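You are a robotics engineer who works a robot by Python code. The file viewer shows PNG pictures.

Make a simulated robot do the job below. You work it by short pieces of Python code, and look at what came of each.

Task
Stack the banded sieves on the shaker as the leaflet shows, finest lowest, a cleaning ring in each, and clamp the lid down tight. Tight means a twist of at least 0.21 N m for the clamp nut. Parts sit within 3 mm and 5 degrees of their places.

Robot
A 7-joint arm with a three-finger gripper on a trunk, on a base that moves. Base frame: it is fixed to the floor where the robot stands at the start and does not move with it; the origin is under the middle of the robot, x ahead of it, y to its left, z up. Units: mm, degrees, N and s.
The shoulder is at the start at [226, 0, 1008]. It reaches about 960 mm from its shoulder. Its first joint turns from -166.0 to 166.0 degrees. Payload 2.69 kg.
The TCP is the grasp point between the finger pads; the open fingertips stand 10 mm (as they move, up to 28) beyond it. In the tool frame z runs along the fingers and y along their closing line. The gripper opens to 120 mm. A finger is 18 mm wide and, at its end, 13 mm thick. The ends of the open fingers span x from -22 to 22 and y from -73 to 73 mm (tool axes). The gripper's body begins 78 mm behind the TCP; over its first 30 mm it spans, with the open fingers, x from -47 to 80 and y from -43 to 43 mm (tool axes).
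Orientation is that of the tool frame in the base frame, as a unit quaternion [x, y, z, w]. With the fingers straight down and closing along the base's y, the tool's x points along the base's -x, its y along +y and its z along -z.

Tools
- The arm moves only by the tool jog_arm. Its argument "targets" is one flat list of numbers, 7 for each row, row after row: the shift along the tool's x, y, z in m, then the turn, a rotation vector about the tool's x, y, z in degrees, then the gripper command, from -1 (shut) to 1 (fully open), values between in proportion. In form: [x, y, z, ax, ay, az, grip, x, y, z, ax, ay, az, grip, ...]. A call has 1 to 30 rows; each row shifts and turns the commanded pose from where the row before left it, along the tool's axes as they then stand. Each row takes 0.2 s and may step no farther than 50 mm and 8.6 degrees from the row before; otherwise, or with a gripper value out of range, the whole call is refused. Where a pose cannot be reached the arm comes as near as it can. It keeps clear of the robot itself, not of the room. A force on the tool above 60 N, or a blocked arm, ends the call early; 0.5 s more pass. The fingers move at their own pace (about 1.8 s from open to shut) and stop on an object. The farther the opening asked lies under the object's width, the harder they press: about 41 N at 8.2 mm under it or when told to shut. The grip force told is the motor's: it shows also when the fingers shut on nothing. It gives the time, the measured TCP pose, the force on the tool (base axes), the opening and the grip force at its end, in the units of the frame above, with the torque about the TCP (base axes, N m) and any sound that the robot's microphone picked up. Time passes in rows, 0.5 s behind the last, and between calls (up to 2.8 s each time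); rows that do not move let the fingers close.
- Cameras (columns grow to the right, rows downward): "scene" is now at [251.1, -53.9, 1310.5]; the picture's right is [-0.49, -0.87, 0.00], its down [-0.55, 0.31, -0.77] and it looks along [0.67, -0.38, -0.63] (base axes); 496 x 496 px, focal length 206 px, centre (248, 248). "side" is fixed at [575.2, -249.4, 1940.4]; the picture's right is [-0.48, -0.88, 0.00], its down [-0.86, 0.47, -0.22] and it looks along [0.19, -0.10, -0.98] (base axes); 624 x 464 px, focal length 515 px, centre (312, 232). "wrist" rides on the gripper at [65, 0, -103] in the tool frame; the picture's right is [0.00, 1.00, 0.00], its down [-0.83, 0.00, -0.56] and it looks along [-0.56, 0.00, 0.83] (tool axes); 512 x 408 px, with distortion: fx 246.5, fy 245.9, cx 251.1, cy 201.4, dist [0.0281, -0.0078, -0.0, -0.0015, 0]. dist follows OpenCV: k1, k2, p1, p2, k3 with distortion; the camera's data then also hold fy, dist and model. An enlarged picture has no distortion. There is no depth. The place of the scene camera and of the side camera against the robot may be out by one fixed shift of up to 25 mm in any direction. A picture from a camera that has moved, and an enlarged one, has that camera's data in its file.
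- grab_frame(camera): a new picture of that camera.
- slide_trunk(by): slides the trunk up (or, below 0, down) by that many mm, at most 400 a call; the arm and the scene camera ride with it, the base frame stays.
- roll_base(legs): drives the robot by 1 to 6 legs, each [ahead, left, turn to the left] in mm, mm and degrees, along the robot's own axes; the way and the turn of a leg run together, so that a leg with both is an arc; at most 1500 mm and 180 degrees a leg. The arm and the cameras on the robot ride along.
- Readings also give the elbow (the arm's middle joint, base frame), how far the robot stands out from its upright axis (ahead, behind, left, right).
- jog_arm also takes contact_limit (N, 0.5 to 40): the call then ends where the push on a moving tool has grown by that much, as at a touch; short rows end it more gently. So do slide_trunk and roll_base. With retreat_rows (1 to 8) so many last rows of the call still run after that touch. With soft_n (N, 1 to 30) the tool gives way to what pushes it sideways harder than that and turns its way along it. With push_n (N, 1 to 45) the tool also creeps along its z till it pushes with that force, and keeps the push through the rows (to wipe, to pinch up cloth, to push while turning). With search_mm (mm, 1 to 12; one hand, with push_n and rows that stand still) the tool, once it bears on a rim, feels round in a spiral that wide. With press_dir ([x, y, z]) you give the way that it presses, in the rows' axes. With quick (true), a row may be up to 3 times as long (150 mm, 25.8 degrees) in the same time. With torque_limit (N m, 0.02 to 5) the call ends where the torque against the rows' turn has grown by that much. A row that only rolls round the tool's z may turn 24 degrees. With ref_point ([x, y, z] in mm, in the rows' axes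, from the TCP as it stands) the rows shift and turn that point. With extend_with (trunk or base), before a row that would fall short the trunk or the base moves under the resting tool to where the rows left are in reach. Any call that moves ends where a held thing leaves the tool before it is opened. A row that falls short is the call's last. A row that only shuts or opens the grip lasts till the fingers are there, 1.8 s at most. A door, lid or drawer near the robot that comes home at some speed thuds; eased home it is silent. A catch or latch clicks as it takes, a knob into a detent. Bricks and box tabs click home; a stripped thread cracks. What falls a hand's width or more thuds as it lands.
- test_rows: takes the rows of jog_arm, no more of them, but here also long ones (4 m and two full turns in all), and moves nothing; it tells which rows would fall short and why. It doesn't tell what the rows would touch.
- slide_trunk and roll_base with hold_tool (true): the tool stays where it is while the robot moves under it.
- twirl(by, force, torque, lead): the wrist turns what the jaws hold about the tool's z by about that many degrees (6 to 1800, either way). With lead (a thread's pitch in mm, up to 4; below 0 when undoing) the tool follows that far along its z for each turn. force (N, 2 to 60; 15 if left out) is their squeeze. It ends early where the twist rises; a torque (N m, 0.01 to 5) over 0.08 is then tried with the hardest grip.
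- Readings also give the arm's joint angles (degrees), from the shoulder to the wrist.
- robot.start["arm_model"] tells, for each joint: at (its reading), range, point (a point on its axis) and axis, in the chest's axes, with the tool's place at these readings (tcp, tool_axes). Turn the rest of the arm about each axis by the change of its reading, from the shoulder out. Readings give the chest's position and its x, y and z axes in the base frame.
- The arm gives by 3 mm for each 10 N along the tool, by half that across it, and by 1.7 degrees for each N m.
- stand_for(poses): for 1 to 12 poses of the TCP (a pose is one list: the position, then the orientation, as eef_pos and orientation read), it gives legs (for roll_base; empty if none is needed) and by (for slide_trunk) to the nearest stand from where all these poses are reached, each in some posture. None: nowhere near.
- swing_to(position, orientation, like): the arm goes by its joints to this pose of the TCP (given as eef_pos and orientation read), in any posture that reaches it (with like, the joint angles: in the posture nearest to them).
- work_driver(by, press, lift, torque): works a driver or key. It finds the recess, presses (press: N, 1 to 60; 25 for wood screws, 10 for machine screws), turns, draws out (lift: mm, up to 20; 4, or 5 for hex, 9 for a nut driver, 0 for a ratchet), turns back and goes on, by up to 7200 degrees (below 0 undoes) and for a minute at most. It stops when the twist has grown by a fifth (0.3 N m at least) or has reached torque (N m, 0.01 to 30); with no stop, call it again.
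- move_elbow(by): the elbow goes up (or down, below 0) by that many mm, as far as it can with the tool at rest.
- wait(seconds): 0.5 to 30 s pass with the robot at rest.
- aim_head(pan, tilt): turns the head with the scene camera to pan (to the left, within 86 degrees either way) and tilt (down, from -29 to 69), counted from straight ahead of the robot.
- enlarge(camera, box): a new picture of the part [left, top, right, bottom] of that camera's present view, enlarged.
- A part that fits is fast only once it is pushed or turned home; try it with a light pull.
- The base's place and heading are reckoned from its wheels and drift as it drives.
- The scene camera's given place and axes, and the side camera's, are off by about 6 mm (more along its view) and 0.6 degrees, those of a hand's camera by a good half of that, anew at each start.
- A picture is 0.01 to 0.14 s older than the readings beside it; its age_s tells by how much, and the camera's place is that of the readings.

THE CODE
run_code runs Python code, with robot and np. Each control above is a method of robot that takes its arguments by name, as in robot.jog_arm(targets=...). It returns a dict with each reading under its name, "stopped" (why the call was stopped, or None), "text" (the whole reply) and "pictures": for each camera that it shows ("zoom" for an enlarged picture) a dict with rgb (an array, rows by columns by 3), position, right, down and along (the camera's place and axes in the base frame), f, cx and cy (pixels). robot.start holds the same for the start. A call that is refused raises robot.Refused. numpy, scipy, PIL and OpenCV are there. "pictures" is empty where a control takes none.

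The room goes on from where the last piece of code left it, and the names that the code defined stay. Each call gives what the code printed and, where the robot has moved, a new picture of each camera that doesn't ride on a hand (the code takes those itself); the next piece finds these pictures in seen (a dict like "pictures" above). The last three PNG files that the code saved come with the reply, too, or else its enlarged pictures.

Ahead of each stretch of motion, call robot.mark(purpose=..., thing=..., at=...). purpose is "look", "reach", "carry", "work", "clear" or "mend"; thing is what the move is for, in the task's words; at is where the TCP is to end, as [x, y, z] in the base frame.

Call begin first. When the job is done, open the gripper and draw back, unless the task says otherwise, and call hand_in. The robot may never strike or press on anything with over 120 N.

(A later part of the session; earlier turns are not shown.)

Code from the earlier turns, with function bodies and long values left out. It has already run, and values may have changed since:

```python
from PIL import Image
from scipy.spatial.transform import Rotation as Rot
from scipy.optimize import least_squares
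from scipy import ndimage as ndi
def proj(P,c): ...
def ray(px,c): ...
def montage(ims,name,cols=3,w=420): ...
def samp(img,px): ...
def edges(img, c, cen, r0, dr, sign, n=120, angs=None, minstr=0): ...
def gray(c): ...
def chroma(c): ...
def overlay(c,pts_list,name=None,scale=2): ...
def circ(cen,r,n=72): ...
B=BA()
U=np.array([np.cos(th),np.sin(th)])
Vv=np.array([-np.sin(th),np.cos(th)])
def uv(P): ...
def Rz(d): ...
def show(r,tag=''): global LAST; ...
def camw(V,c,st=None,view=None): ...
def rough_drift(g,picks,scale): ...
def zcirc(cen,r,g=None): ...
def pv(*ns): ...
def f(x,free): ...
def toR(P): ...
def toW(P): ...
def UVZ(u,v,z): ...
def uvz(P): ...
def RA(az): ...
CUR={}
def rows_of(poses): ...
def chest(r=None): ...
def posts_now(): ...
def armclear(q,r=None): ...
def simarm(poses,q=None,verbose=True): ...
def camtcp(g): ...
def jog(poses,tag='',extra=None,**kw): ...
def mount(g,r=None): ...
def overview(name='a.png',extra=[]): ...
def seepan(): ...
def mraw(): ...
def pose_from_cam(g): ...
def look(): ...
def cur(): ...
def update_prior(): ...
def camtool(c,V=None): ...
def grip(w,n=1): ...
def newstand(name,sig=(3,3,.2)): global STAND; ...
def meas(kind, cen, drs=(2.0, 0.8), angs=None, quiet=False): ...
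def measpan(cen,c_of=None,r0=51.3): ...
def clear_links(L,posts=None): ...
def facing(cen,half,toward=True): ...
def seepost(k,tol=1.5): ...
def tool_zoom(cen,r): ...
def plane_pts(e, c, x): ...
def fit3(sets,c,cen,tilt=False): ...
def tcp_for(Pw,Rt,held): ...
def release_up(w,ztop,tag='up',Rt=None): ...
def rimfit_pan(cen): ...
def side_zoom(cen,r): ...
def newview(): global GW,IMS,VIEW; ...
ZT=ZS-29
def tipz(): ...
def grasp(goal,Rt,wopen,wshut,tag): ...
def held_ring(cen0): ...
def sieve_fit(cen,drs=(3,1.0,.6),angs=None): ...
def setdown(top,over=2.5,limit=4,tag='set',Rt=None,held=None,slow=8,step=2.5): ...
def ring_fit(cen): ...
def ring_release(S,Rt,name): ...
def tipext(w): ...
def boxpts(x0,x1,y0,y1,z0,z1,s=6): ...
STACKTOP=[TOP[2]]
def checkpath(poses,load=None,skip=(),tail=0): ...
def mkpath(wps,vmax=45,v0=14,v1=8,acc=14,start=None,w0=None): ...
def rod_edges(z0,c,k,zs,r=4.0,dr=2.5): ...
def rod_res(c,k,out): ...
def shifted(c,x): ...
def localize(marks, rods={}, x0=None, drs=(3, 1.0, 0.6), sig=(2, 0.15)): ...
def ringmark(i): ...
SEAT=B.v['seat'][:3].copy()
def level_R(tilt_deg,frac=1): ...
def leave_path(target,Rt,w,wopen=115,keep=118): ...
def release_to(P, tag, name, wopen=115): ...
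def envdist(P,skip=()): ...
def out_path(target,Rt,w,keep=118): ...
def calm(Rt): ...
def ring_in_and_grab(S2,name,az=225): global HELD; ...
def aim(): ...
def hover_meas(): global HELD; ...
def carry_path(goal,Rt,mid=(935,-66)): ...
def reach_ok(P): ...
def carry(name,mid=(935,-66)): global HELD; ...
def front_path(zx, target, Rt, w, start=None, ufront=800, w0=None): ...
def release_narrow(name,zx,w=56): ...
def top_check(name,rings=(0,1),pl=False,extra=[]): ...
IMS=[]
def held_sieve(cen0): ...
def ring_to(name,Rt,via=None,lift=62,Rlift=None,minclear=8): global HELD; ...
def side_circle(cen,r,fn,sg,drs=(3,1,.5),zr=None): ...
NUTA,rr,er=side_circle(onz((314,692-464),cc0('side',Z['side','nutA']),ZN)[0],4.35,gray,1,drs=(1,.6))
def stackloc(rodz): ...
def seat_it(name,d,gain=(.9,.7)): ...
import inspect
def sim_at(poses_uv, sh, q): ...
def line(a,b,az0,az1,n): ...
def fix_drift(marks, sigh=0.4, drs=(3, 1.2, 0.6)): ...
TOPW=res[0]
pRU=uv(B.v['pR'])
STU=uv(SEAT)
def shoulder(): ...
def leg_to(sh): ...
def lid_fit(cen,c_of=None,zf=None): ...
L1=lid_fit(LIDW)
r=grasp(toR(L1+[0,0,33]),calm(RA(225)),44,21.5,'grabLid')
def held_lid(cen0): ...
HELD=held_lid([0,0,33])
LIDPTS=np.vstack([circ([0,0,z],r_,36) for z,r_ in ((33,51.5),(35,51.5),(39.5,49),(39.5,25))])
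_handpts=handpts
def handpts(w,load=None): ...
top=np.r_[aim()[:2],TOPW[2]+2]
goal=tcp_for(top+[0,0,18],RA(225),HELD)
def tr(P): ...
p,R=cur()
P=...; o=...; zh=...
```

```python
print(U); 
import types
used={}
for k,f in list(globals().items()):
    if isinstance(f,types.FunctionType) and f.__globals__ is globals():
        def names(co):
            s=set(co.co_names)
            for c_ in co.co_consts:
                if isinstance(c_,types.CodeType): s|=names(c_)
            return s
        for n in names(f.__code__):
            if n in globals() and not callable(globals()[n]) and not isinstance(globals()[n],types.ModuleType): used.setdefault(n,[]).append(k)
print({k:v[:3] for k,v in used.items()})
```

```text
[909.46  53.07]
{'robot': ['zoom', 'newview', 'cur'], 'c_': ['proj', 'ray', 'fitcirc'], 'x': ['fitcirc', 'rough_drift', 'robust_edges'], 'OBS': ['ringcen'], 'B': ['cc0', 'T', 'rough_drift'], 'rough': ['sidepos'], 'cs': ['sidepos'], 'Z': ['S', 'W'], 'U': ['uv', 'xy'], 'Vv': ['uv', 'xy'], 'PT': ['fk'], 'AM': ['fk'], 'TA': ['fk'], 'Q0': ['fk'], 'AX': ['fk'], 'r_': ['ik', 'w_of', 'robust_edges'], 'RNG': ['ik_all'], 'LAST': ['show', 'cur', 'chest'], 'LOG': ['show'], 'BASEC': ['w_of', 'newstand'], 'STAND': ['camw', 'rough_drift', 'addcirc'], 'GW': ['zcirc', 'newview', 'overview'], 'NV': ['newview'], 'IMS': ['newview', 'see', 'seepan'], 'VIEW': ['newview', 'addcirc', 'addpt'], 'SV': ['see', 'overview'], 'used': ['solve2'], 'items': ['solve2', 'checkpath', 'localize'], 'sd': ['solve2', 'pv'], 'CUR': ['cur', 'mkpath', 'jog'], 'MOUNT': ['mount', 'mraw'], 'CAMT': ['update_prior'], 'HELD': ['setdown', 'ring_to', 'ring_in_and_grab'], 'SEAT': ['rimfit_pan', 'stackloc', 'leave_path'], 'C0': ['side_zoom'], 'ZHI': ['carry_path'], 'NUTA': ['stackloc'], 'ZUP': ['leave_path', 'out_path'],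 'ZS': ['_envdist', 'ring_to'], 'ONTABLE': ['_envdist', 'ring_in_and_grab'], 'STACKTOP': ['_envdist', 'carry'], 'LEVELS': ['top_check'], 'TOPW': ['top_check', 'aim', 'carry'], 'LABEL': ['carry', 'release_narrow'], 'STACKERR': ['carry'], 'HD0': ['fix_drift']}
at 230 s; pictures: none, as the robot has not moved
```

```python
U=np.array([Vv[1],-Vv[0]]); print(U,Vv,uv(SEAT),uv(B.v['pR']))
p,R=cur()
for nm,uu,az in (('pR',pRU,270),('stack',STU+[0,-10],270),('front',[860,120],270),('back',[950,120],270),('pRfront',[860,30],270),('pRback',[950,30],270)):
    for z in (1100,1110,1120,1130):
        P=mkpath([(p+[0,0,70],None,None,40),(toR(UVZ(uu[0]+30,uu[1]-100,z-5)),None,None,(120,40),34),(toR(UVZ(*uu,z)),RA(az),None)],v0=10,v1=6,vmax=46,acc=13)
        print(nm,z,len(P),tr(P),simarm(P,verbose=False)[-1][0].round(0))
```

```text
[ 0.93 -0.36] [0.36 0.93] [909.41 131.54] [909.46  53.07]
pR 1100 16 every row is in reach [-80. 115.  70.  75.  69. 114.  86.]
pR 1110 16 would fall short: row 14, 15 (row 14: the arm would meet the robot's body; short by 14.0 mm and 1.0 degrees; a [-80. 117.  71.  73.  67. 114.  87.]
pR 1120 16 would fall short: row 12, 13, 14, 15 (row 12: the arm would meet the robot's body; short by 17.0 mm and 2.0 de [-80. 119.  72.  72.  66. 114.  88.]
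pR 1130 17 would fall short: row 12, 13, 14, 15, 16 (row 12: the arm would meet the robot's body; short by 15.0 mm and 1. [-80. 121.  73.  70.  64. 114.  90.]
stack 1100 17 every row is in reach [-79. 116.  75.  62.  72. 114.  99.]
stack 1110 17 would fall short: row 14, 15, 16 (row 14: the arm would meet the robot's body; short by 15.0 mm and 1.0 degree [-78. 118.  77.  61.  70. 114. 100.]
stack 1120 17 would fall short: row 12, 13, 14, 15, 16 (row 12: the arm would meet the robot's body; short by 5.0 mm and 0.0 [-78. 120.  78.  59.  69. 114. 101.]
stack 1130 18 would fall short: row 13, 14, 15, 16, 17 (row 13: the arm would meet the robot's body; short by 29.0 mm and 2. [-77. 121.  80.  56.  67. 114. 103.]
front 1100 17 would fall short: row 13, 14, 15, 16 (row 13: the arm would meet the robot's body; short by 27.0 mm and 2.0 de [-88. 116.  71.  73.  69. 114.  97.]
front 1110 18 would fall short: row 13, 14, 15, 16, 17 (row 13: the arm would meet the robot's body; short by 30.0 mm and 3. [-88. 117.  72.  71.  68. 114.  98.]
front 1120 18 would fall short: row 12, 13, 14, 15, 16, 17 (row 12: the arm would meet the robot's body; short by 14.0 mm an [-88. 119.  73.  69.  66. 114.  99.]
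front 1130 18 would fall short: row 12, 13, 14, 15, 16, 17 (row 12: the arm would meet the robot's body; short by 26.0 mm an [-87. 121.  74.  68.  65. 114. 100.]
back 1100 17 every row is in reach [-70. 116.  79.  52.  74. 114. 102.]
back 1110 17 every row is in reach [-69. 118.  81.  50.  73. 114. 103.]
back 1120 17 every row is in reach [-68. 121.  84.  47.  70. 114. 105.]
back 1130 17 every row is in reach [-67. 122.  87.  45.  68. 114. 107.]
pRfront 1100 16 would fall short: row 13, 14, 15 (row 13: the arm would meet the robot's body; short by 5.0 mm and 0.0 degrees [-89. 115.  65.  87.  64. 113.  81.]
pRfront 1110 16 would fall short: row 11, 12, 13, 14, 15 (row 11: the arm would meet the robot's body; short by 4.0 mm and 0.0 [-89. 116.  65.  86.  63. 114.  81.]
pRfront 1120 17 would fall short: row 12, 13, 14, 15, 16 (row 12: the arm would meet the robot's body; short by 26.0 mm and 2. [-89. 118.  66.  84.  62. 114.  82.]
pRfront 1130 17 would fall short: row 11, 12, 13, 14, 15, 16 (row 11: the arm would meet the robot's body; short by 7.0 mm and [-89. 120.  66.  83.  61. 114.  84.]
pRback 1100 16 every row is in reach [-73. 116.  73.  70.  70. 114.  85.]
pRback 1110 16 every row is in reach [-73. 118.  73.  68.  68. 114.  86.]
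pRback 1120 16 every row is in reach [-72. 119.  74.  66.  67. 114.  87.]
pRback 1130 16 every row is in reach [-72. 121.  76.  65.  65. 114.  88.]
at 230 s; pictures: scene, side
```

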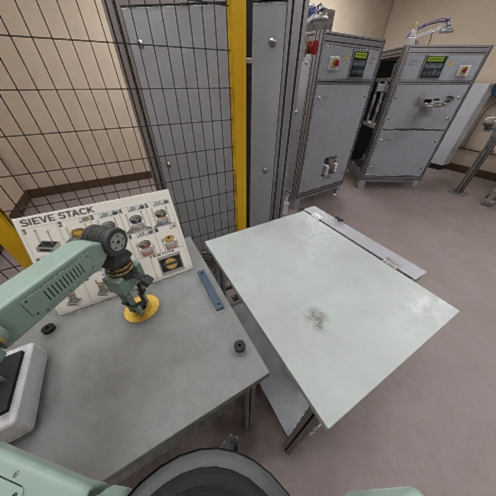

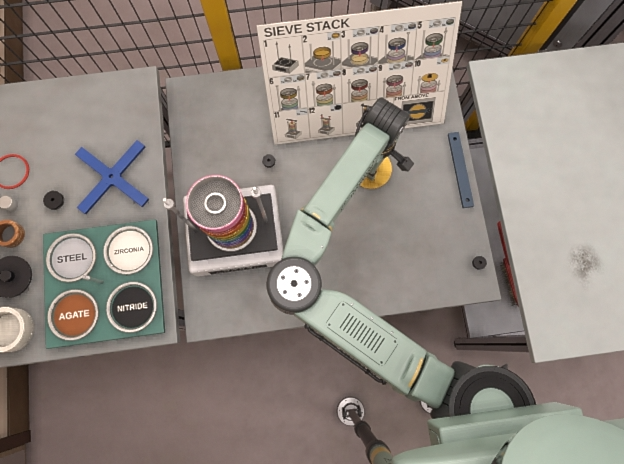

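```python
top=np.r_[aim()[:2],TOPW[2]+2]; goal=tcp_for(top+[0,0,18],RA(225),HELD)
robot.mark(purpose='carry',thing='lid',at=(goal-[0,0,18]).round(1).tolist())
r=show(robot.slide_trunk(by=23),'trunk'); print(r['trunk travel left (down, up)'] if 'trunk travel left (down, up)' in r else r['text'])
look(); HELD=held_lid(HELD); p,R=cur(); print(uvz(toW(p))); zh=1090
goal=tcp_for(top+[0,0,18],RA(225),HELD)
P=mkpath([(p+[0,0,45],None,None,35),(toR(UVZ(1012,58,zh-3)),None,None,(120,40),40),(toR(UVZ(990,131.5,zh)),None,None,(40,35),26),(np.r_[goal[:2],zh-2],RA(225),None,(20,8),13),(goal,RA(225),None)],v0=12,v1=6,vmax=46,acc=13)
b,a=checkpath(P,LIDPTS); assert reach_ok(P) and a>35 and b['post'][0]>=16 and b['stack'][0]>=11
r=jog(P,'carryLid',extra=grip(CUR['w'])); look(); HELD=held_lid(HELD)
overview('b.png',extra=[circ(NUTA,15,16),circ(TOPW,51.5,60),circ([*B.v['pL'],B.v['pz'][0]],3,8),circ([*B.v['pR'],B.v['pz'][0]],3,8)])
```

```text
trunk stop: None | t 231.2 tcp [ 872.5 -563.5  798.6] uv [1017.59 -208.07] az 224.8 tilt [-0.34 -0.07] 
  F [-0.7, -0.1, -1.4] T [0.0, -0.02, 0.02] w 26.9 gf 23.6 
  q [-55.0, 92.0, 91.1, 96.8, 87.9, 88.8, 93.2] elbow [727.   7.] 1042.0 chest [268.9, -390.5, 1028.6] base [149.8, -343.9, -21.2]
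[-610.0, 3.0]
mount [  62.74    1.45 -101.63] [  64.23    1.37 -102.58] [ 0.01 -0.12 -0.02]
lid in hand [-0.44 -0.07 33.15] 0.035 86 tilt [0.27 0.23]
[1024.27 -206.94  797.81]
clear {'post': (18, 16), 'stack': (14, 16)} arm 59 rows 17
carryLid stop: None | t 235.1 tcp [ 890.  -205.4 1076.4] uv [903.82 131.92] az 224.8 tilt [0.11 0.02] 
  F [-0.3, 0.0, -0.8] T [-0.02, 0.0, -0.04] w 26.9 gf 23.9 
  q [-80.7, 110.4, 73.0, 67.7, 76.3, 112.5, 142.2] elbow [580.  57.] 1165.2 chest [268.6, -390.4, 1028.6] base [149.7, -343.9, -21.2]
  err [ 0.8 -1.1  1.5] [ 0.02 -0.11  0.07] rows 18 armclear 190
  >> joints allow a turn about the tool's z of: [30.0, -90.0]
mount [  64.21    1.08 -101.63] [  63.39    0.3  -103.11] [-0.08 -0.1   0.  ]
lid in hand [-0.83 -0.04 33.29] 0.054 84 tilt [-0.07  0.08]
at 235 s; pictures: scene, side, b.png
```

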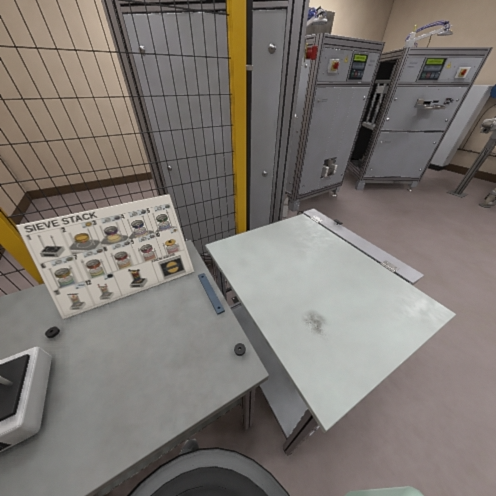

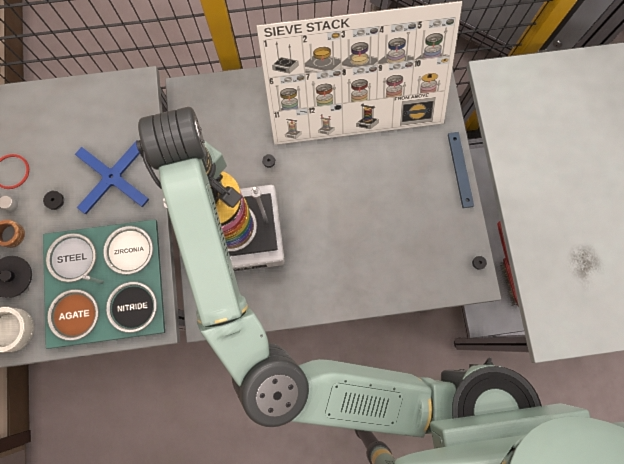

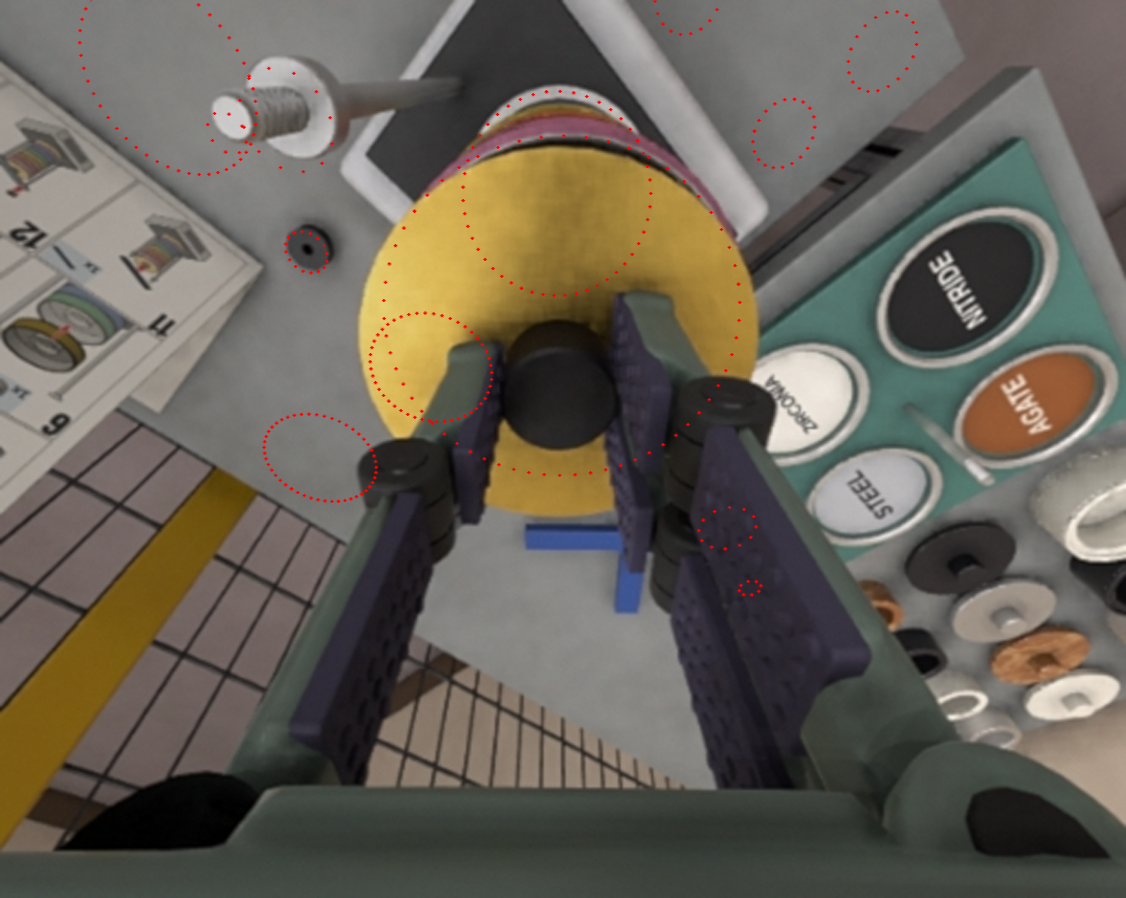

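```python
PRT=np.r_[B.v['pR'],B.v['pz'][0]]; PRC=np.r_[B.v['pR'],B.v['pz'][1]]; PLT=np.r_[B.v['pL'],B.v['pz'][0]]; PLC=np.r_[B.v['pL'],B.v['pz'][1]]
DR_LID=B.v['driftR'].copy()
rough_drift(GW,[(PRT,(231,118)),(NUTA,(309,249))],2.2)
HD0=[0.23]
fix_drift([('seat',SEAT,56.0,gray,-1,facing(SEAT,42)),('nutA',NUTA,4.35,gray,1,None),('pRtop',PRT,3.02,gray,-1,None),('pRcol',PRC,8.54,gray,-1,None)],drs=(2,1,.6)); IMS.clear()
def toploc(x0=None):
    return localize([('seat',SEAT,56.0,gray,-1,facing(SEAT,42)),('nutA',NUTA,4.35,gray,1,None),('pRtop',PRT,3.02,gray,-1,None),('pRcol',PRC,8.54,gray,-1,None)],rods={'pR':np.arange(880,1010,5)},sig=(1.5,.15),x0=x0,drs=(2,1,.6))
x=toploc(); p,R=cur(); top=np.r_[aim()[:2],TOPW[2]+2]; d=toW(p+R@HELD)-top; print('held - target',d.round(2), 'aim-TOPW',aim()-TOPW)
z0=zcirc(TOPW,53); c=shifted(camw(B.v,z0),x); IMS.append(overlay(z0,[proj(circ(TOPW,49.85,90),c)],scale=1))
montage(IMS,'a.png',3,420); print('tool axes',np.degrees(R[:2,2]))
```

```text
[ 7.82 -5.18  0.13] [ 0.1  -0.09 -0.44  0.45]
drift [ 7.82 -5.18  0.13] -> [ 8.05 -6.88  0.27] {'seat': (80, 0.28), 'nutA': (60, 0.1), 'pRtop': (60, 0.21), 'pRcol': (49, 0.23)}
view error [-0.23  0.15  0.7   0.04 -0.02 -0.08] {'seat': (80, -0.0), 'nutA': (60, 0.0), 'pRtop': (60, -0.05), 'pRcol': (49, 0.0), 'pR': (23, -0.03, 7.9)}
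held - target [ 3.04 -0.43 19.31] aim-TOPW [ 0.38 -0.32 25.  ]
tool axes [0.17 0.02]
at 235 s; pictures: a.png
```

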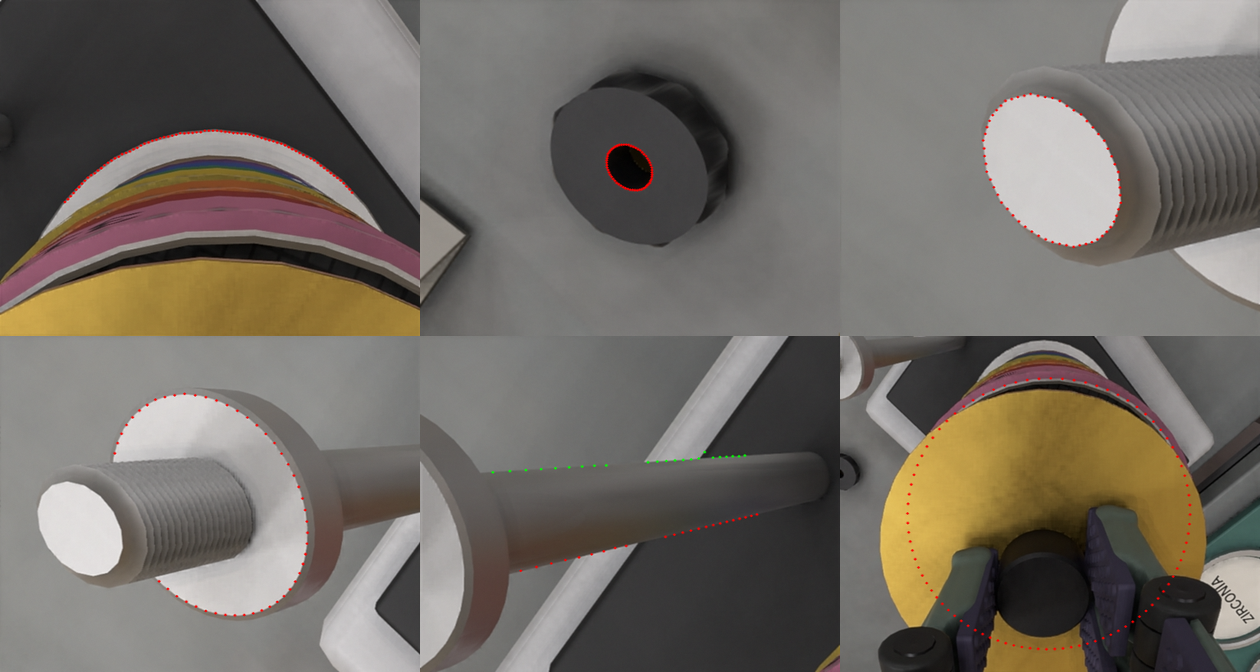

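```python
T_=top+np.r_[d[:2]*.08,0]
r=setdown(T_,over=3,limit=5,Rt=level_R(CUR['tilt']-[.1,0],.4),tag='seatLid',slow=7)
HELD=held_lid(HELD); x=toploc(x); p,R=cur(); d=toW(p+R@HELD)-top; print('held - target',d.round(2),'lid - seat',(toW(p+R@HELD)-SEAT).round(2)); montage(IMS,'a.png',3,420)
```

```text
seatLid stop: stopped in row 8: the force on the tool changed by as much as was asked; the commanded pose now lies on the row's line, as far along as the tool got | t 237.4 tcp [ 885.8 -203.9 1057.2] uv [899.36 131.8 ] az 224.8 tilt [0.09 0.14] 
  F [0.7, 0.1, 0.4] T [0.02, 0.05, -0.01] w 27.2 gf 22.9 
  q [-82.2, 108.8, 73.5, 71.1, 76.7, 110.9, 140.9] elbow [571.  62.] 1155.6 chest [268.6, -390.5, 1028.3] base [149.7, -343.9, -21.2]
  err [-0.6  0.3  3.1] [0.07 0.06 0.06] rows 8 armclear 176
  >> joints allow a turn about the tool's z of: [30.0, -100.0]
  >> stopped in row 8: the force on the tool changed by as much as was asked; the commanded pose now lies on the row's line, as far along as the tool got
mount [  64.01   -0.1  -100.95] [  64.25    1.01 -102.91] [-0.06 -0.13 -0.05]
held - target [-0.66 -0.04 -1.32]
lid in hand [-0.85 -0.13 33.38] 0.038 87 tilt [-0.27 -0.13]
view error [ 0.67  0.45  0.72 -0.01 -0.07 -0.02] {'seat': (80, -0.0), 'nutA': (60, 0.01), 'pRtop': (60, -0.05), 'pRcol': (51, 0.0), 'pR': (22, -0.0, 7.85)}
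held - target [ 0.48  0.27 -0.63] lid - seat [ -0.21   0.86 202.37]
at 237 s; pictures: scene, side, a.png
```

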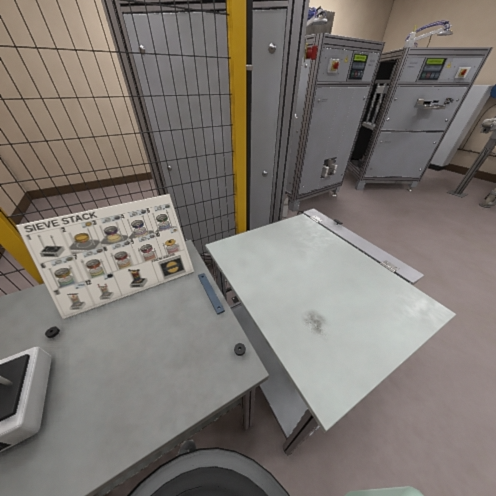

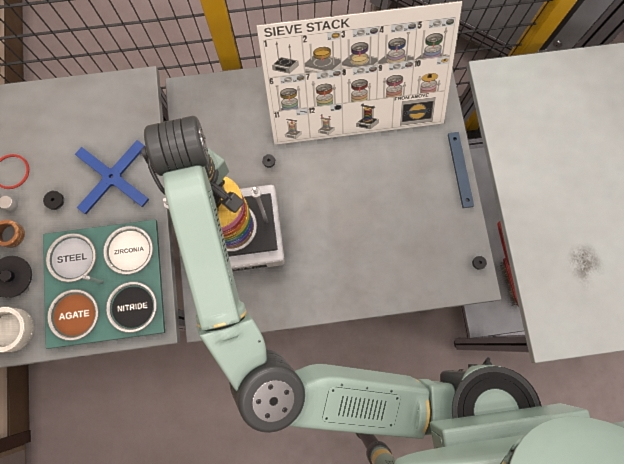

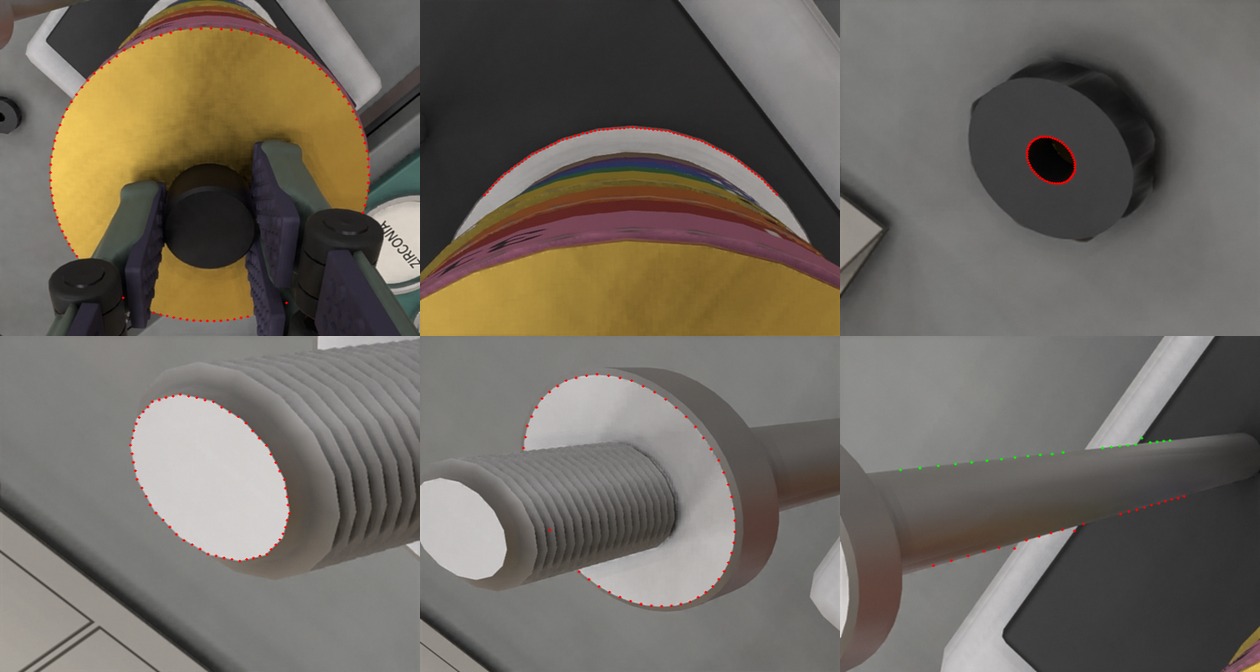

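```python
LIDTOP=toW(p+R@HELD)
z0=zcirc(PRC+[0,0,13],13); c=shifted(camw(B.v,z0),x); dd=c['position'][:2]-PRT[:2]; dd/=np.linalg.norm(dd)
zs=np.arange(1046,1064,.02)
for a in (-.4,0,.4):
    e=np.array([dd[0]*np.cos(a)-dd[1]*np.sin(a),dd[0]*np.sin(a)+dd[1]*np.cos(a)])
    s_=samp(gray(z0),proj(np.c_[np.tile(PRT[:2]+e*3.9,(len(zs),1)),zs],c)); s_=s_-ndi.gaussian_filter1d(s_,50)
    ps=np.arange(.6,2.5,.005); am=[abs(np.sum(s_*np.exp(2j*np.pi*zs/q_))) for q_ in ps]; print('pitch',ps[np.argmax(am)])
ZB=ZT+9.7; H=[]
for h0 in ((700.7,-727.9),(846.8,-784.6)):
    c_,rr,er=side_circle(np.r_[h0,ZB],5,gray,1,drs=(2.5,1.2,.6),zr=14); print(c_,uv(c_),rr,er); H.append(c_)
H=np.array(H); print(np.linalg.norm(H[1]-H[0]),np.linalg.norm(PLT-PRT),'bar az',np.degrees(np.arctan2(*(uv(H[1])-uv(H[0]))[::-1])),'posts az',np.degrees(np.arctan2(*(uv(PLT)-uv(PRT))[::-1])))
z1,c=side_zoom(H.mean(0),100); overlay(z1,[proj(circ(H[0],5,16),c),proj(circ(H[1],5,16),c)],'a.png',1.6); Image.fromarray(z0['rgb']).save('b.png')
```

```text
pitch 1.2650000000000006
pitch 1.2600000000000007
pitch 1.2650000000000006
[ 700.27 -727.22  747.15] [ 916.6  -423.18] 4.990543072849036 0.03999283570391654
[ 846.03 -783.9   747.15] [1072.99 -423.03] 4.970353581521134 0.03072290780756859
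156.39545207548994 156.72551983227422 bar az 0.0532213178782635 posts az 89.97273616098924
at 237 s; pictures: a.png, b.png
```

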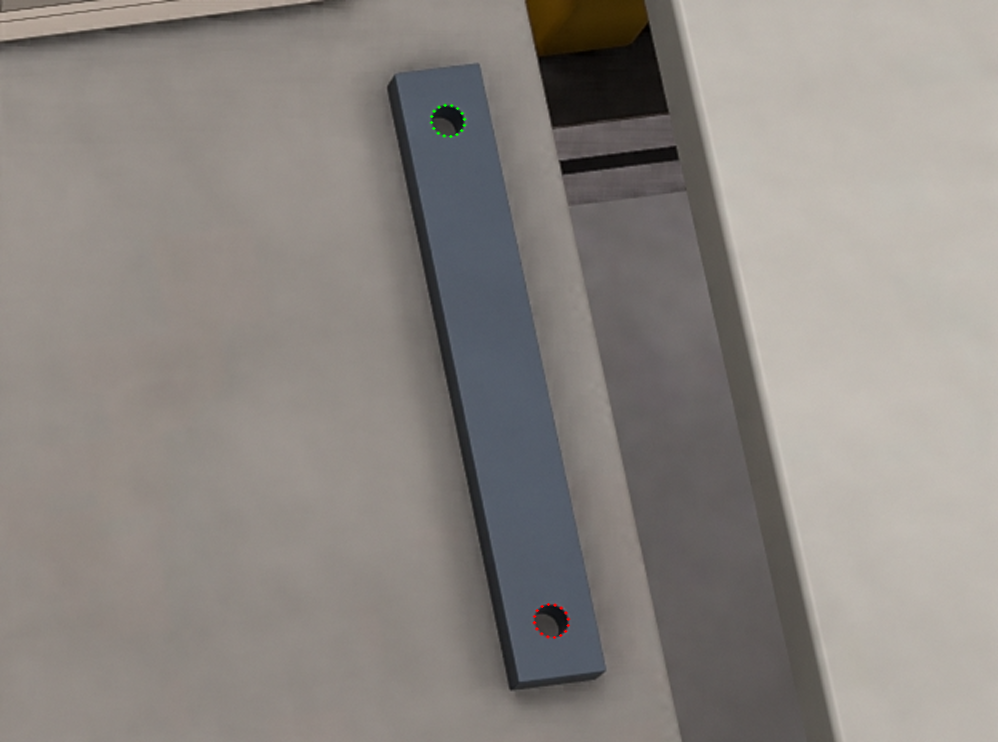

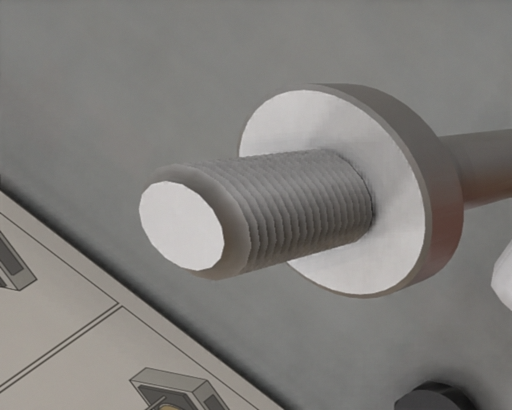

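```python
DR_STACK=B.v['driftR'].copy(); STACKTOP[0]=1041.5
p,R=cur(); BG=H.mean(0)+(H[0]-H[1])/np.linalg.norm(H[0]-H[1])*11
tg=toR(BG+[0,0,46]+np.array([-1.5,0,0]))
P=mkpath([(np.r_[p[:2],1102],R,42,(22,25),16),(toR(UVZ(948,10,1114)),None,None,(45,60),38),(tg+[0,0,75],RA(180),44,(150,40)),(tg,RA(180),44)],v0=8,v1=7,vmax=46,acc=13,w0=42)
b,a=checkpath(P[2:]); print(reach_ok(P),len(P)); o=simarm(P,verbose=False); print(o[-1])
print(np.array([uvz(toW(q_[0])) for q_ in P[:9]]).round(0))
```

```text
clear {'post': (12, 4), 'stack': (20, 0)} arm 98 rows 20
True 23
(array([-33.06,  96.3 ,  95.04, 102.72,  84.92,  83.72, 111.06]), array([ 820.93, -101.99, 1064.71]), np.float64(109.0331265360555))
[[ 908.  132. 1057.]
 [ 908.  132. 1069.]
 [ 909.  130. 1089.]
 [ 912.  119. 1102.]
 [ 919.   99. 1105.]
 [ 928.   72. 1108.]
 [ 938.   39. 1110.]
 [ 947.    1. 1104.]
 [ 952.  -37. 1087.]]
at 237 s; pictures: scene, side
```

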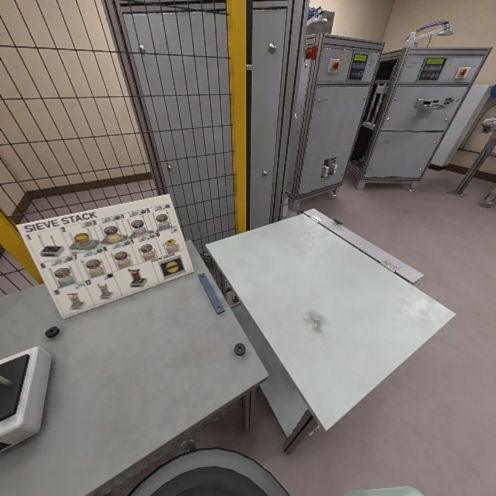

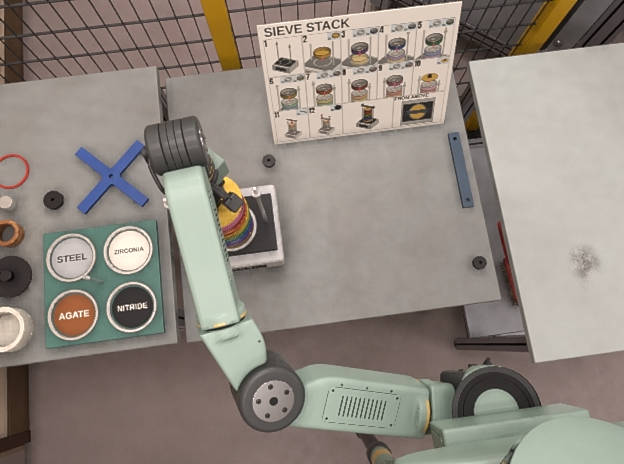

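```python
p,R=cur(); robot.mark(purpose='clear',thing='lid',at=np.r_[p[:2],1114].round(1).tolist())
assert reach_ok(mkpath([(np.r_[p[:2],1114],R,44)],v0=8,v1=14,w0=44))
release_up(44,1114,'upLid'); look(); x=toploc(x)
L2=lid_fit(LIDTOP,c_of=lambda z0:shifted(camw(B.v,z0),x)); print('lid - seat',(L2-SEAT).round(2)); LIDTOP=L2
montage(IMS+[GW['rgb']],'a.png',4,320)
assert np.hypot(*(L2-SEAT)[:2])<2 and abs(L2[2]-SEAT[2]-202.6)<1.2
p,R=cur()
P=mkpath([(toR(UVZ(945,0,1118)),None,None,(40,60),38),(tg+[0,0,75],RA(180),44,(150,40)),(tg,RA(180),44)],v0=14,v1=7,vmax=46,acc=13)
b,a=checkpath(P); assert reach_ok(P) and b['post'][0]>=16 and a>35
robot.mark(purpose='reach',thing='clamp bar',at=toR(BG+[0,0,20.5]).round(1).tolist())
r=jog(P,'toBar',extra=grip(44)); look(); overview('b.png',extra=[circ(H[0],5,12),circ(H[1],5,12)])
```

```text
upLid stop: None | t 239.3 tcp [ 885.5 -205.3 1114.3] uv [899.59 130.38] az 224.8 tilt [0.09 0.14] 
  F [-0.5, -0.2, 0.1] T [-0.01, 0.01, -0.01] w 44.1 gf 0.0 
  q [-78.7, 113.8, 72.2, 62.1, 75.5, 115.7, 144.5] elbow [589.  46.] 1185.6 chest [268.6, -390.5, 1028.4] base [149.7, -343.9, -21.2]
mount [  63.25   -0.87 -101.85] [  64.31   -1.42 -102.99] [-0.12 -0.03 -0.13]
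view error [-0.4   2.37  0.55 -0.05  0.07 -0.02] {'seat': (80, 0.0), 'nutA': (60, 0.01), 'pRtop': (60, -0.05), 'pRcol': (49, 0.0), 'pR': (23, 0.0, 7.9)}
lid [ 894.65 -206.95 1023.1 ] err 0.107 97 tilt [ 0.25 -0.56]
lid - seat [ -0.42   0.84 202.31]
clear {'post': (19, 4)} arm 107 rows 20
toBar stop: None | t 243.6 tcp [ 752.5 -747.7  791.6] uv [ 972.7  -423.28] az 179.5 tilt [0.27 0.18] 
  F [0.4, -0.2, 0.3] T [0.0, 0.01, 0.01] w 44.1 gf 0.2 
  q [-33.0, 95.5, 94.9, 102.9, 86.0, 84.1, 110.8] elbow [ 813. -102.] 1060.4 chest [268.7, -390.5, 1028.6] base [149.7, -343.9, -21.2]
  err [ 1.1 -0.1 -1.6] [ 0.18 -0.27 -0.21] rows 21 armclear 108
  >> joints allow a turn about the tool's z of: [60.0, -290.0]
mount [  64.8     0.93 -101.2 ] [  63.46    1.54 -103.09] [-0.15 -0.06  0.12]
at 244 s; pictures: scene, side, a.png, b.png
```

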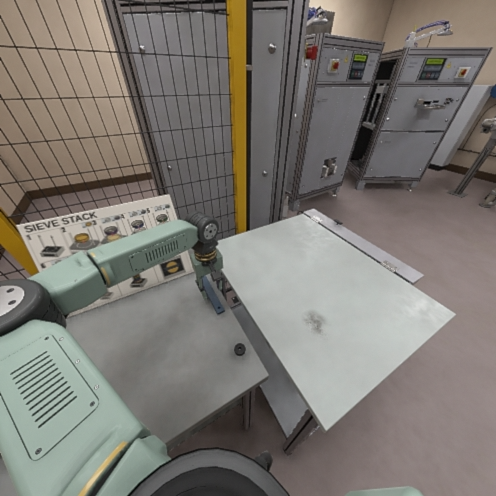

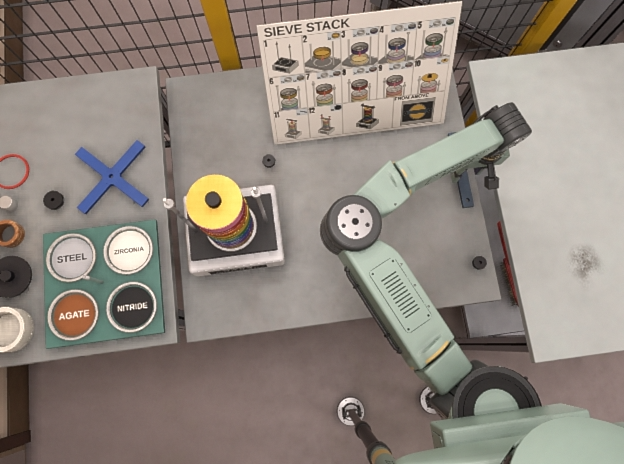

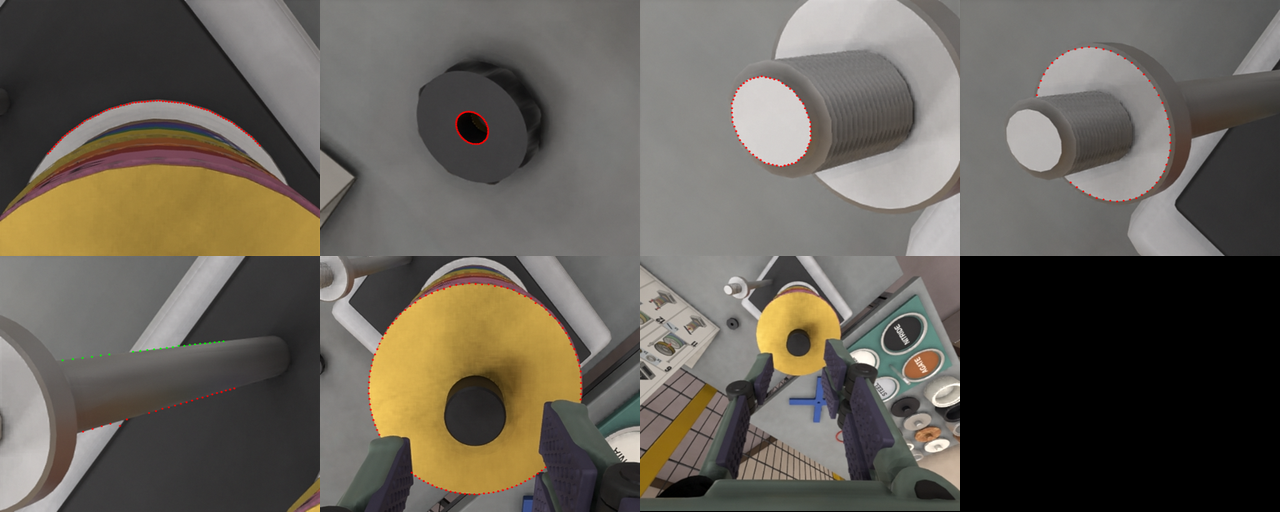

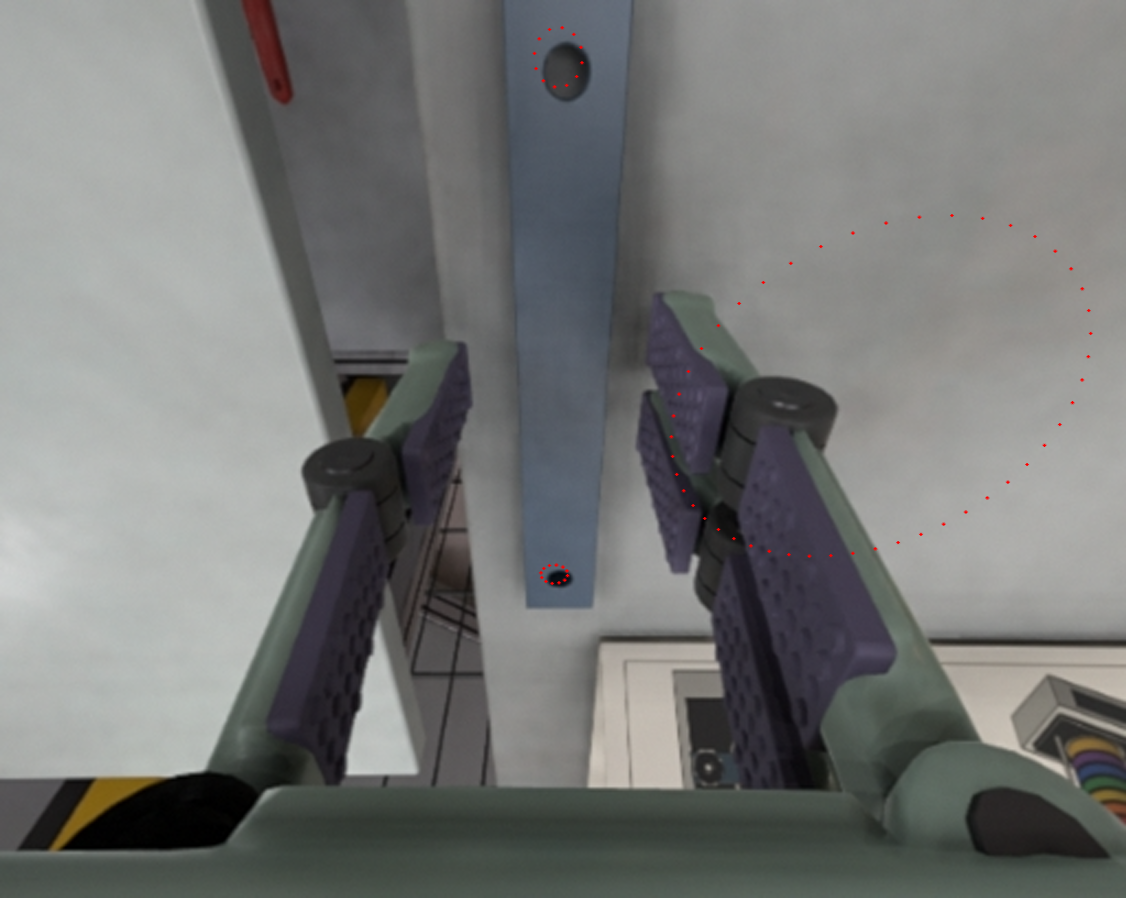

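```python
HS=156.6
def bar_frame(x):
    # x: near hole xyz (top face), yaw, pitch, roll (deg) in tool axes; the far hole lies along -x
    Rb=Rot.from_euler('zyx',[x[3],x[4],x[5]],degrees=True).as_matrix(); return np.array(x[:3]),Rb
def bar_res(x,e,c,k):
    o,Rb=bar_frame(x); cen=o+Rb@[-HS*k,0,0]; n=Rb[:,2]; D=ray(e,c); t=((cen-c['position'])@n)/(D@n); Pp=c['position']+D*t[:,None]
    return np.linalg.norm(Pp-cen,axis=1)-5.0
def hole_edges(z0,c,x,k,dr,sign=1,n=48):
    o,Rb=bar_frame(x); cen=o+Rb@[-HS*k,0,0]; img=z0['rgb'].astype(float); out=[]; rs=np.arange(5-dr,5+dr,.04)
    for a in np.linspace(0,2*np.pi,n,endpoint=False):
        px=proj(cen+rs[:,None]*(Rb@[np.cos(a),np.sin(a),0]),c)
        if px.min()<2 or px[:,0].max()>img.shape[1]-2 or px[:,1].max()>img.shape[0]-2: continue
        g=ndi.gaussian_filter1d(samp(img[...,2]-img[...,0],px),4,order=1); j=np.argmax(g)
        if 2<j<len(rs)-3: out.append(px[j])
    return np.array(out)
def bar_fit(x0,drs=(3.2,1.2,.6),tp=(0,0),ts=.5):
    x=np.array(x0,float); o,Rb=bar_frame(x); Z=[tool_zoom(o+Rb@[-HS*k,0,0],11) for k in (0,1)]
    for dr in drs:
        E=[hole_edges(Z[k][0],Z[k][1],x,k,dr) for k in (0,1)]
        s=least_squares(lambda y:np.r_[bar_res(y,E[0],Z[0][1],0),bar_res(y,E[1],Z[1][1],1)*.6,(y[4]-tp[0])/ts*.15,(y[5]-tp[1])/ts*.3],x,loss='cauchy',f_scale=.12); x=s.x
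    o,Rb=bar_frame(x); print('bar in tool: near',o.round(2),'far',(o+Rb@[-HS,0,0]).round(2),'yaw,pitch,roll',x[3:].round(2),'err',np.median(np.abs(s.fun)).round(3),[len(e) for e in E])
    for k in (0,1): IMS.append(overlay(Z[k][0],[E[k]],scale=1))
    return x
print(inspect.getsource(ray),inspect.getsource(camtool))
p,R=cur(); n0=R.T@(toR(H[0])-p); print(n0)
xb=bar_fit([n0[0]-2.3,n0[1]+1.7,n0[2],0,0,0]); montage(IMS,'a.png',2,500)
o,Rb=bar_frame(xb); Hn=np.array([toW(p+R@(o+Rb@[-HS*k,0,0])) for k in (0,1)]); print(Hn-H, R.T@[0,0,-1.])
```

```text
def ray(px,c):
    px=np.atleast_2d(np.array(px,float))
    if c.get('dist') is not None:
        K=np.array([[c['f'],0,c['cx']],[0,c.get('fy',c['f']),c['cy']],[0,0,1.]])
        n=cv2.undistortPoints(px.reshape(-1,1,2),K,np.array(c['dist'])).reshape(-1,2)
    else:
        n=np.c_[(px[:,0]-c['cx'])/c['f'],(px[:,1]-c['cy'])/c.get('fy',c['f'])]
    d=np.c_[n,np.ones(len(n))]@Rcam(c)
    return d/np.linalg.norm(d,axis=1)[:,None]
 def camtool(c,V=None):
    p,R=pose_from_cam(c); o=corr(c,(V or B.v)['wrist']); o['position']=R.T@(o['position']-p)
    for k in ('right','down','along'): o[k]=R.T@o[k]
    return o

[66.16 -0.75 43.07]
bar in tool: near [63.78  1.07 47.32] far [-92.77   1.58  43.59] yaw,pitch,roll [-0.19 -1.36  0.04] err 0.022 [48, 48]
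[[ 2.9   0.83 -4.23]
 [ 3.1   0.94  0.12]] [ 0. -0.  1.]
at 244 s; pictures: a.png
```

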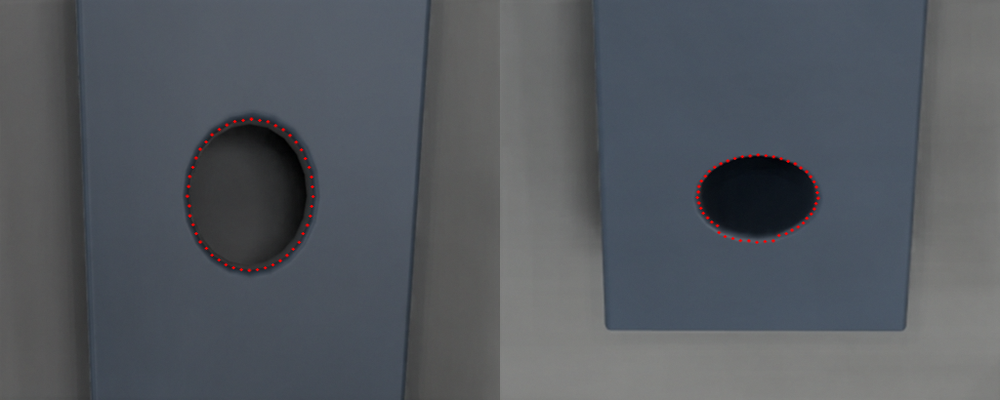

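```python
def bar_fit(x0,drs=(2.5,1.0,.6),tp=(0,0),ts=.15,verbose=True):
    x=np.r_[np.array(x0,float)[:6],0,0]; o,Rb=bar_frame(x); Z=[tool_zoom(o+Rb@[-HS*k,0,0],14) for k in (0,1)]
    for dr in drs:
        E=[hole_edges(Z[k][0],Z[k][1],x,k,dr) for k in (0,1)]
        s=least_squares(lambda y:np.r_[bar_res(y,E[0],Z[0][1],0)-y[6],(bar_res(y,E[1],Z[1][1],1)-y[7])*.6,(y[4]-tp[0])/ts*.1,(y[5]-tp[1])/ts*.1,y[6:]*.05],x,loss='soft_l1',f_scale=.12); x=s.x
    o,Rb=bar_frame(x); W=[]
    for k in (0,1):   # width and middle of the top face beside each hole
        img=gray(Z[k][0]); c=Z[k][1]; ys=np.arange(11,15,.03); w=[]
        for sg in (1,-1):
            v=[]
            for xx in np.linspace(-6,4,11):
                px=proj(o+np.c_[np.full(len(ys),-HS*k+xx),sg*ys,0*ys]@Rb.T,c); g=ndi.gaussian_filter1d(samp(img,px),3,order=1); v.append(ys[np.argmax(g)])
            w.append(np.median(v))
        W.append((round(w[0]+w[1],2),round((w[0]-w[1])/2,2)))
    print('bar in tool: near',o.round(2),'far',(o+Rb@[-HS,0,0]).round(2),'yaw,pitch,roll',x[3:6].round(2),'dr',x[6:].round(2),'err',np.median(np.abs(s.fun)).round(3),'width,mid',W)
    for k in (0,1): IMS.append(overlay(Z[k][0],[E[k]],scale=1))
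    return x[:6]
IMS.clear(); dn=R.T@[0,0,-1.]; tp=(np.degrees(dn[0]),-np.degrees(dn[1])); print(tp)
xb=bar_fit([63.8,1.07,44,-.2,0,0],tp=tp); montage(IMS,'a.png',2,500)
o,Rb=bar_frame(xb); Hn=np.array([toW(p+R@(o+Rb@[-HS*k,0,0])) for k in (0,1)]); print(Hn-H)
```

```text
(np.float64(0.22993925950416866), np.float64(0.1462446003022665))
bar in tool: near [63.77  1.02 43.2 ] far [-92.83   1.59  43.92] yaw,pitch,roll [-0.21  0.26  0.11] dr [-0.15 -0.09] err 0.023 width,mid [(np.float64(27.28), np.float64(-0.63)), (np.float64(27.04), np.float64(-0.54))]
[[ 2.88  0.78 -0.12]
 [ 3.16  0.93 -0.21]]
at 244 s; pictures: a.png
```

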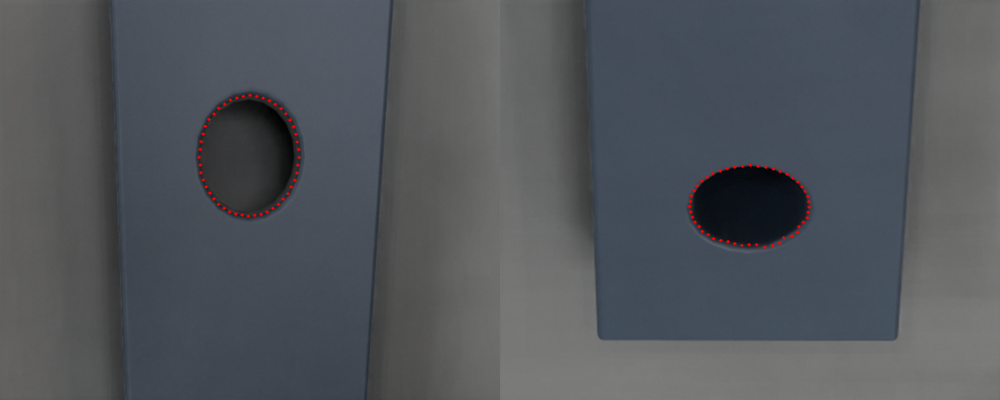

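```python
ax_=(Hn[0]-Hn[1])/np.linalg.norm(Hn[0]-Hn[1]); ax_[2]=0; G_=Hn[0]-ax_*67.3; G_[2]=Hn[:,2].mean()+20.8
azb=np.degrees(np.arctan2(ax_[1],ax_[0]))+21.3; print(azb)
r=grasp(toR(G_),calm(RA(azb)),42,18.5,'grabBar'); assert 22<r['width']<28
p,R=cur(); dn=R.T@[0,0,-1.]; tp=(np.degrees(dn[0]),-np.degrees(dn[1])); print(tp)
xb=bar_fit([67.3,0,20.6,0,0,0],tp=tp); montage(IMS+[GW['rgb']],'a.png',3,420)
```

```text
180.14373513383183
grabBar stop: None | t 245.6 tcp [ 756.1 -747.   769.1] uv [ 975.8  -421.32] az 179.5 tilt [0.25 0.07] 
  F [-0.3, -0.1, 0.0] T [0.03, 0.06, 0.0] w 26.0 gf 35.6 
  q [-32.7, 93.9, 96.9, 102.0, 87.8, 82.6, 111.4] elbow [ 814. -100.] 1047.4 chest [268.6, -390.5, 1028.6] base [149.7, -343.9, -21.2]
  err [ 0.2 -0.2  1.3] [ 0.04 -0.09 -0.23] rows 6 armclear 108
  >> mean force: [-0.34, 0.21, -0.07]
  >> joints allow a turn about the tool's z of: [60.0, -280.0]
mount [  64.9    -0.5  -103.93] [  64.3     0.61 -105.28] [ 0.13 -0.17  0.07]
cam-tcp err [-0.99 -0.04  2.79]
(np.float64(0.14825291754730813), np.float64(0.3080019106015004))
bar in tool: near [67.24 -0.58 21.28] far [-89.36  -0.49  21.48] yaw,pitch,roll [-0.03  0.07  0.29] dr [-0.13 -0.02] err 0.023 width,mid [(np.float64(27.37), np.float64(-0.64)), (np.float64(25.99), np.float64(-0.01))]
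at 246 s; pictures: scene, side, a.png
```

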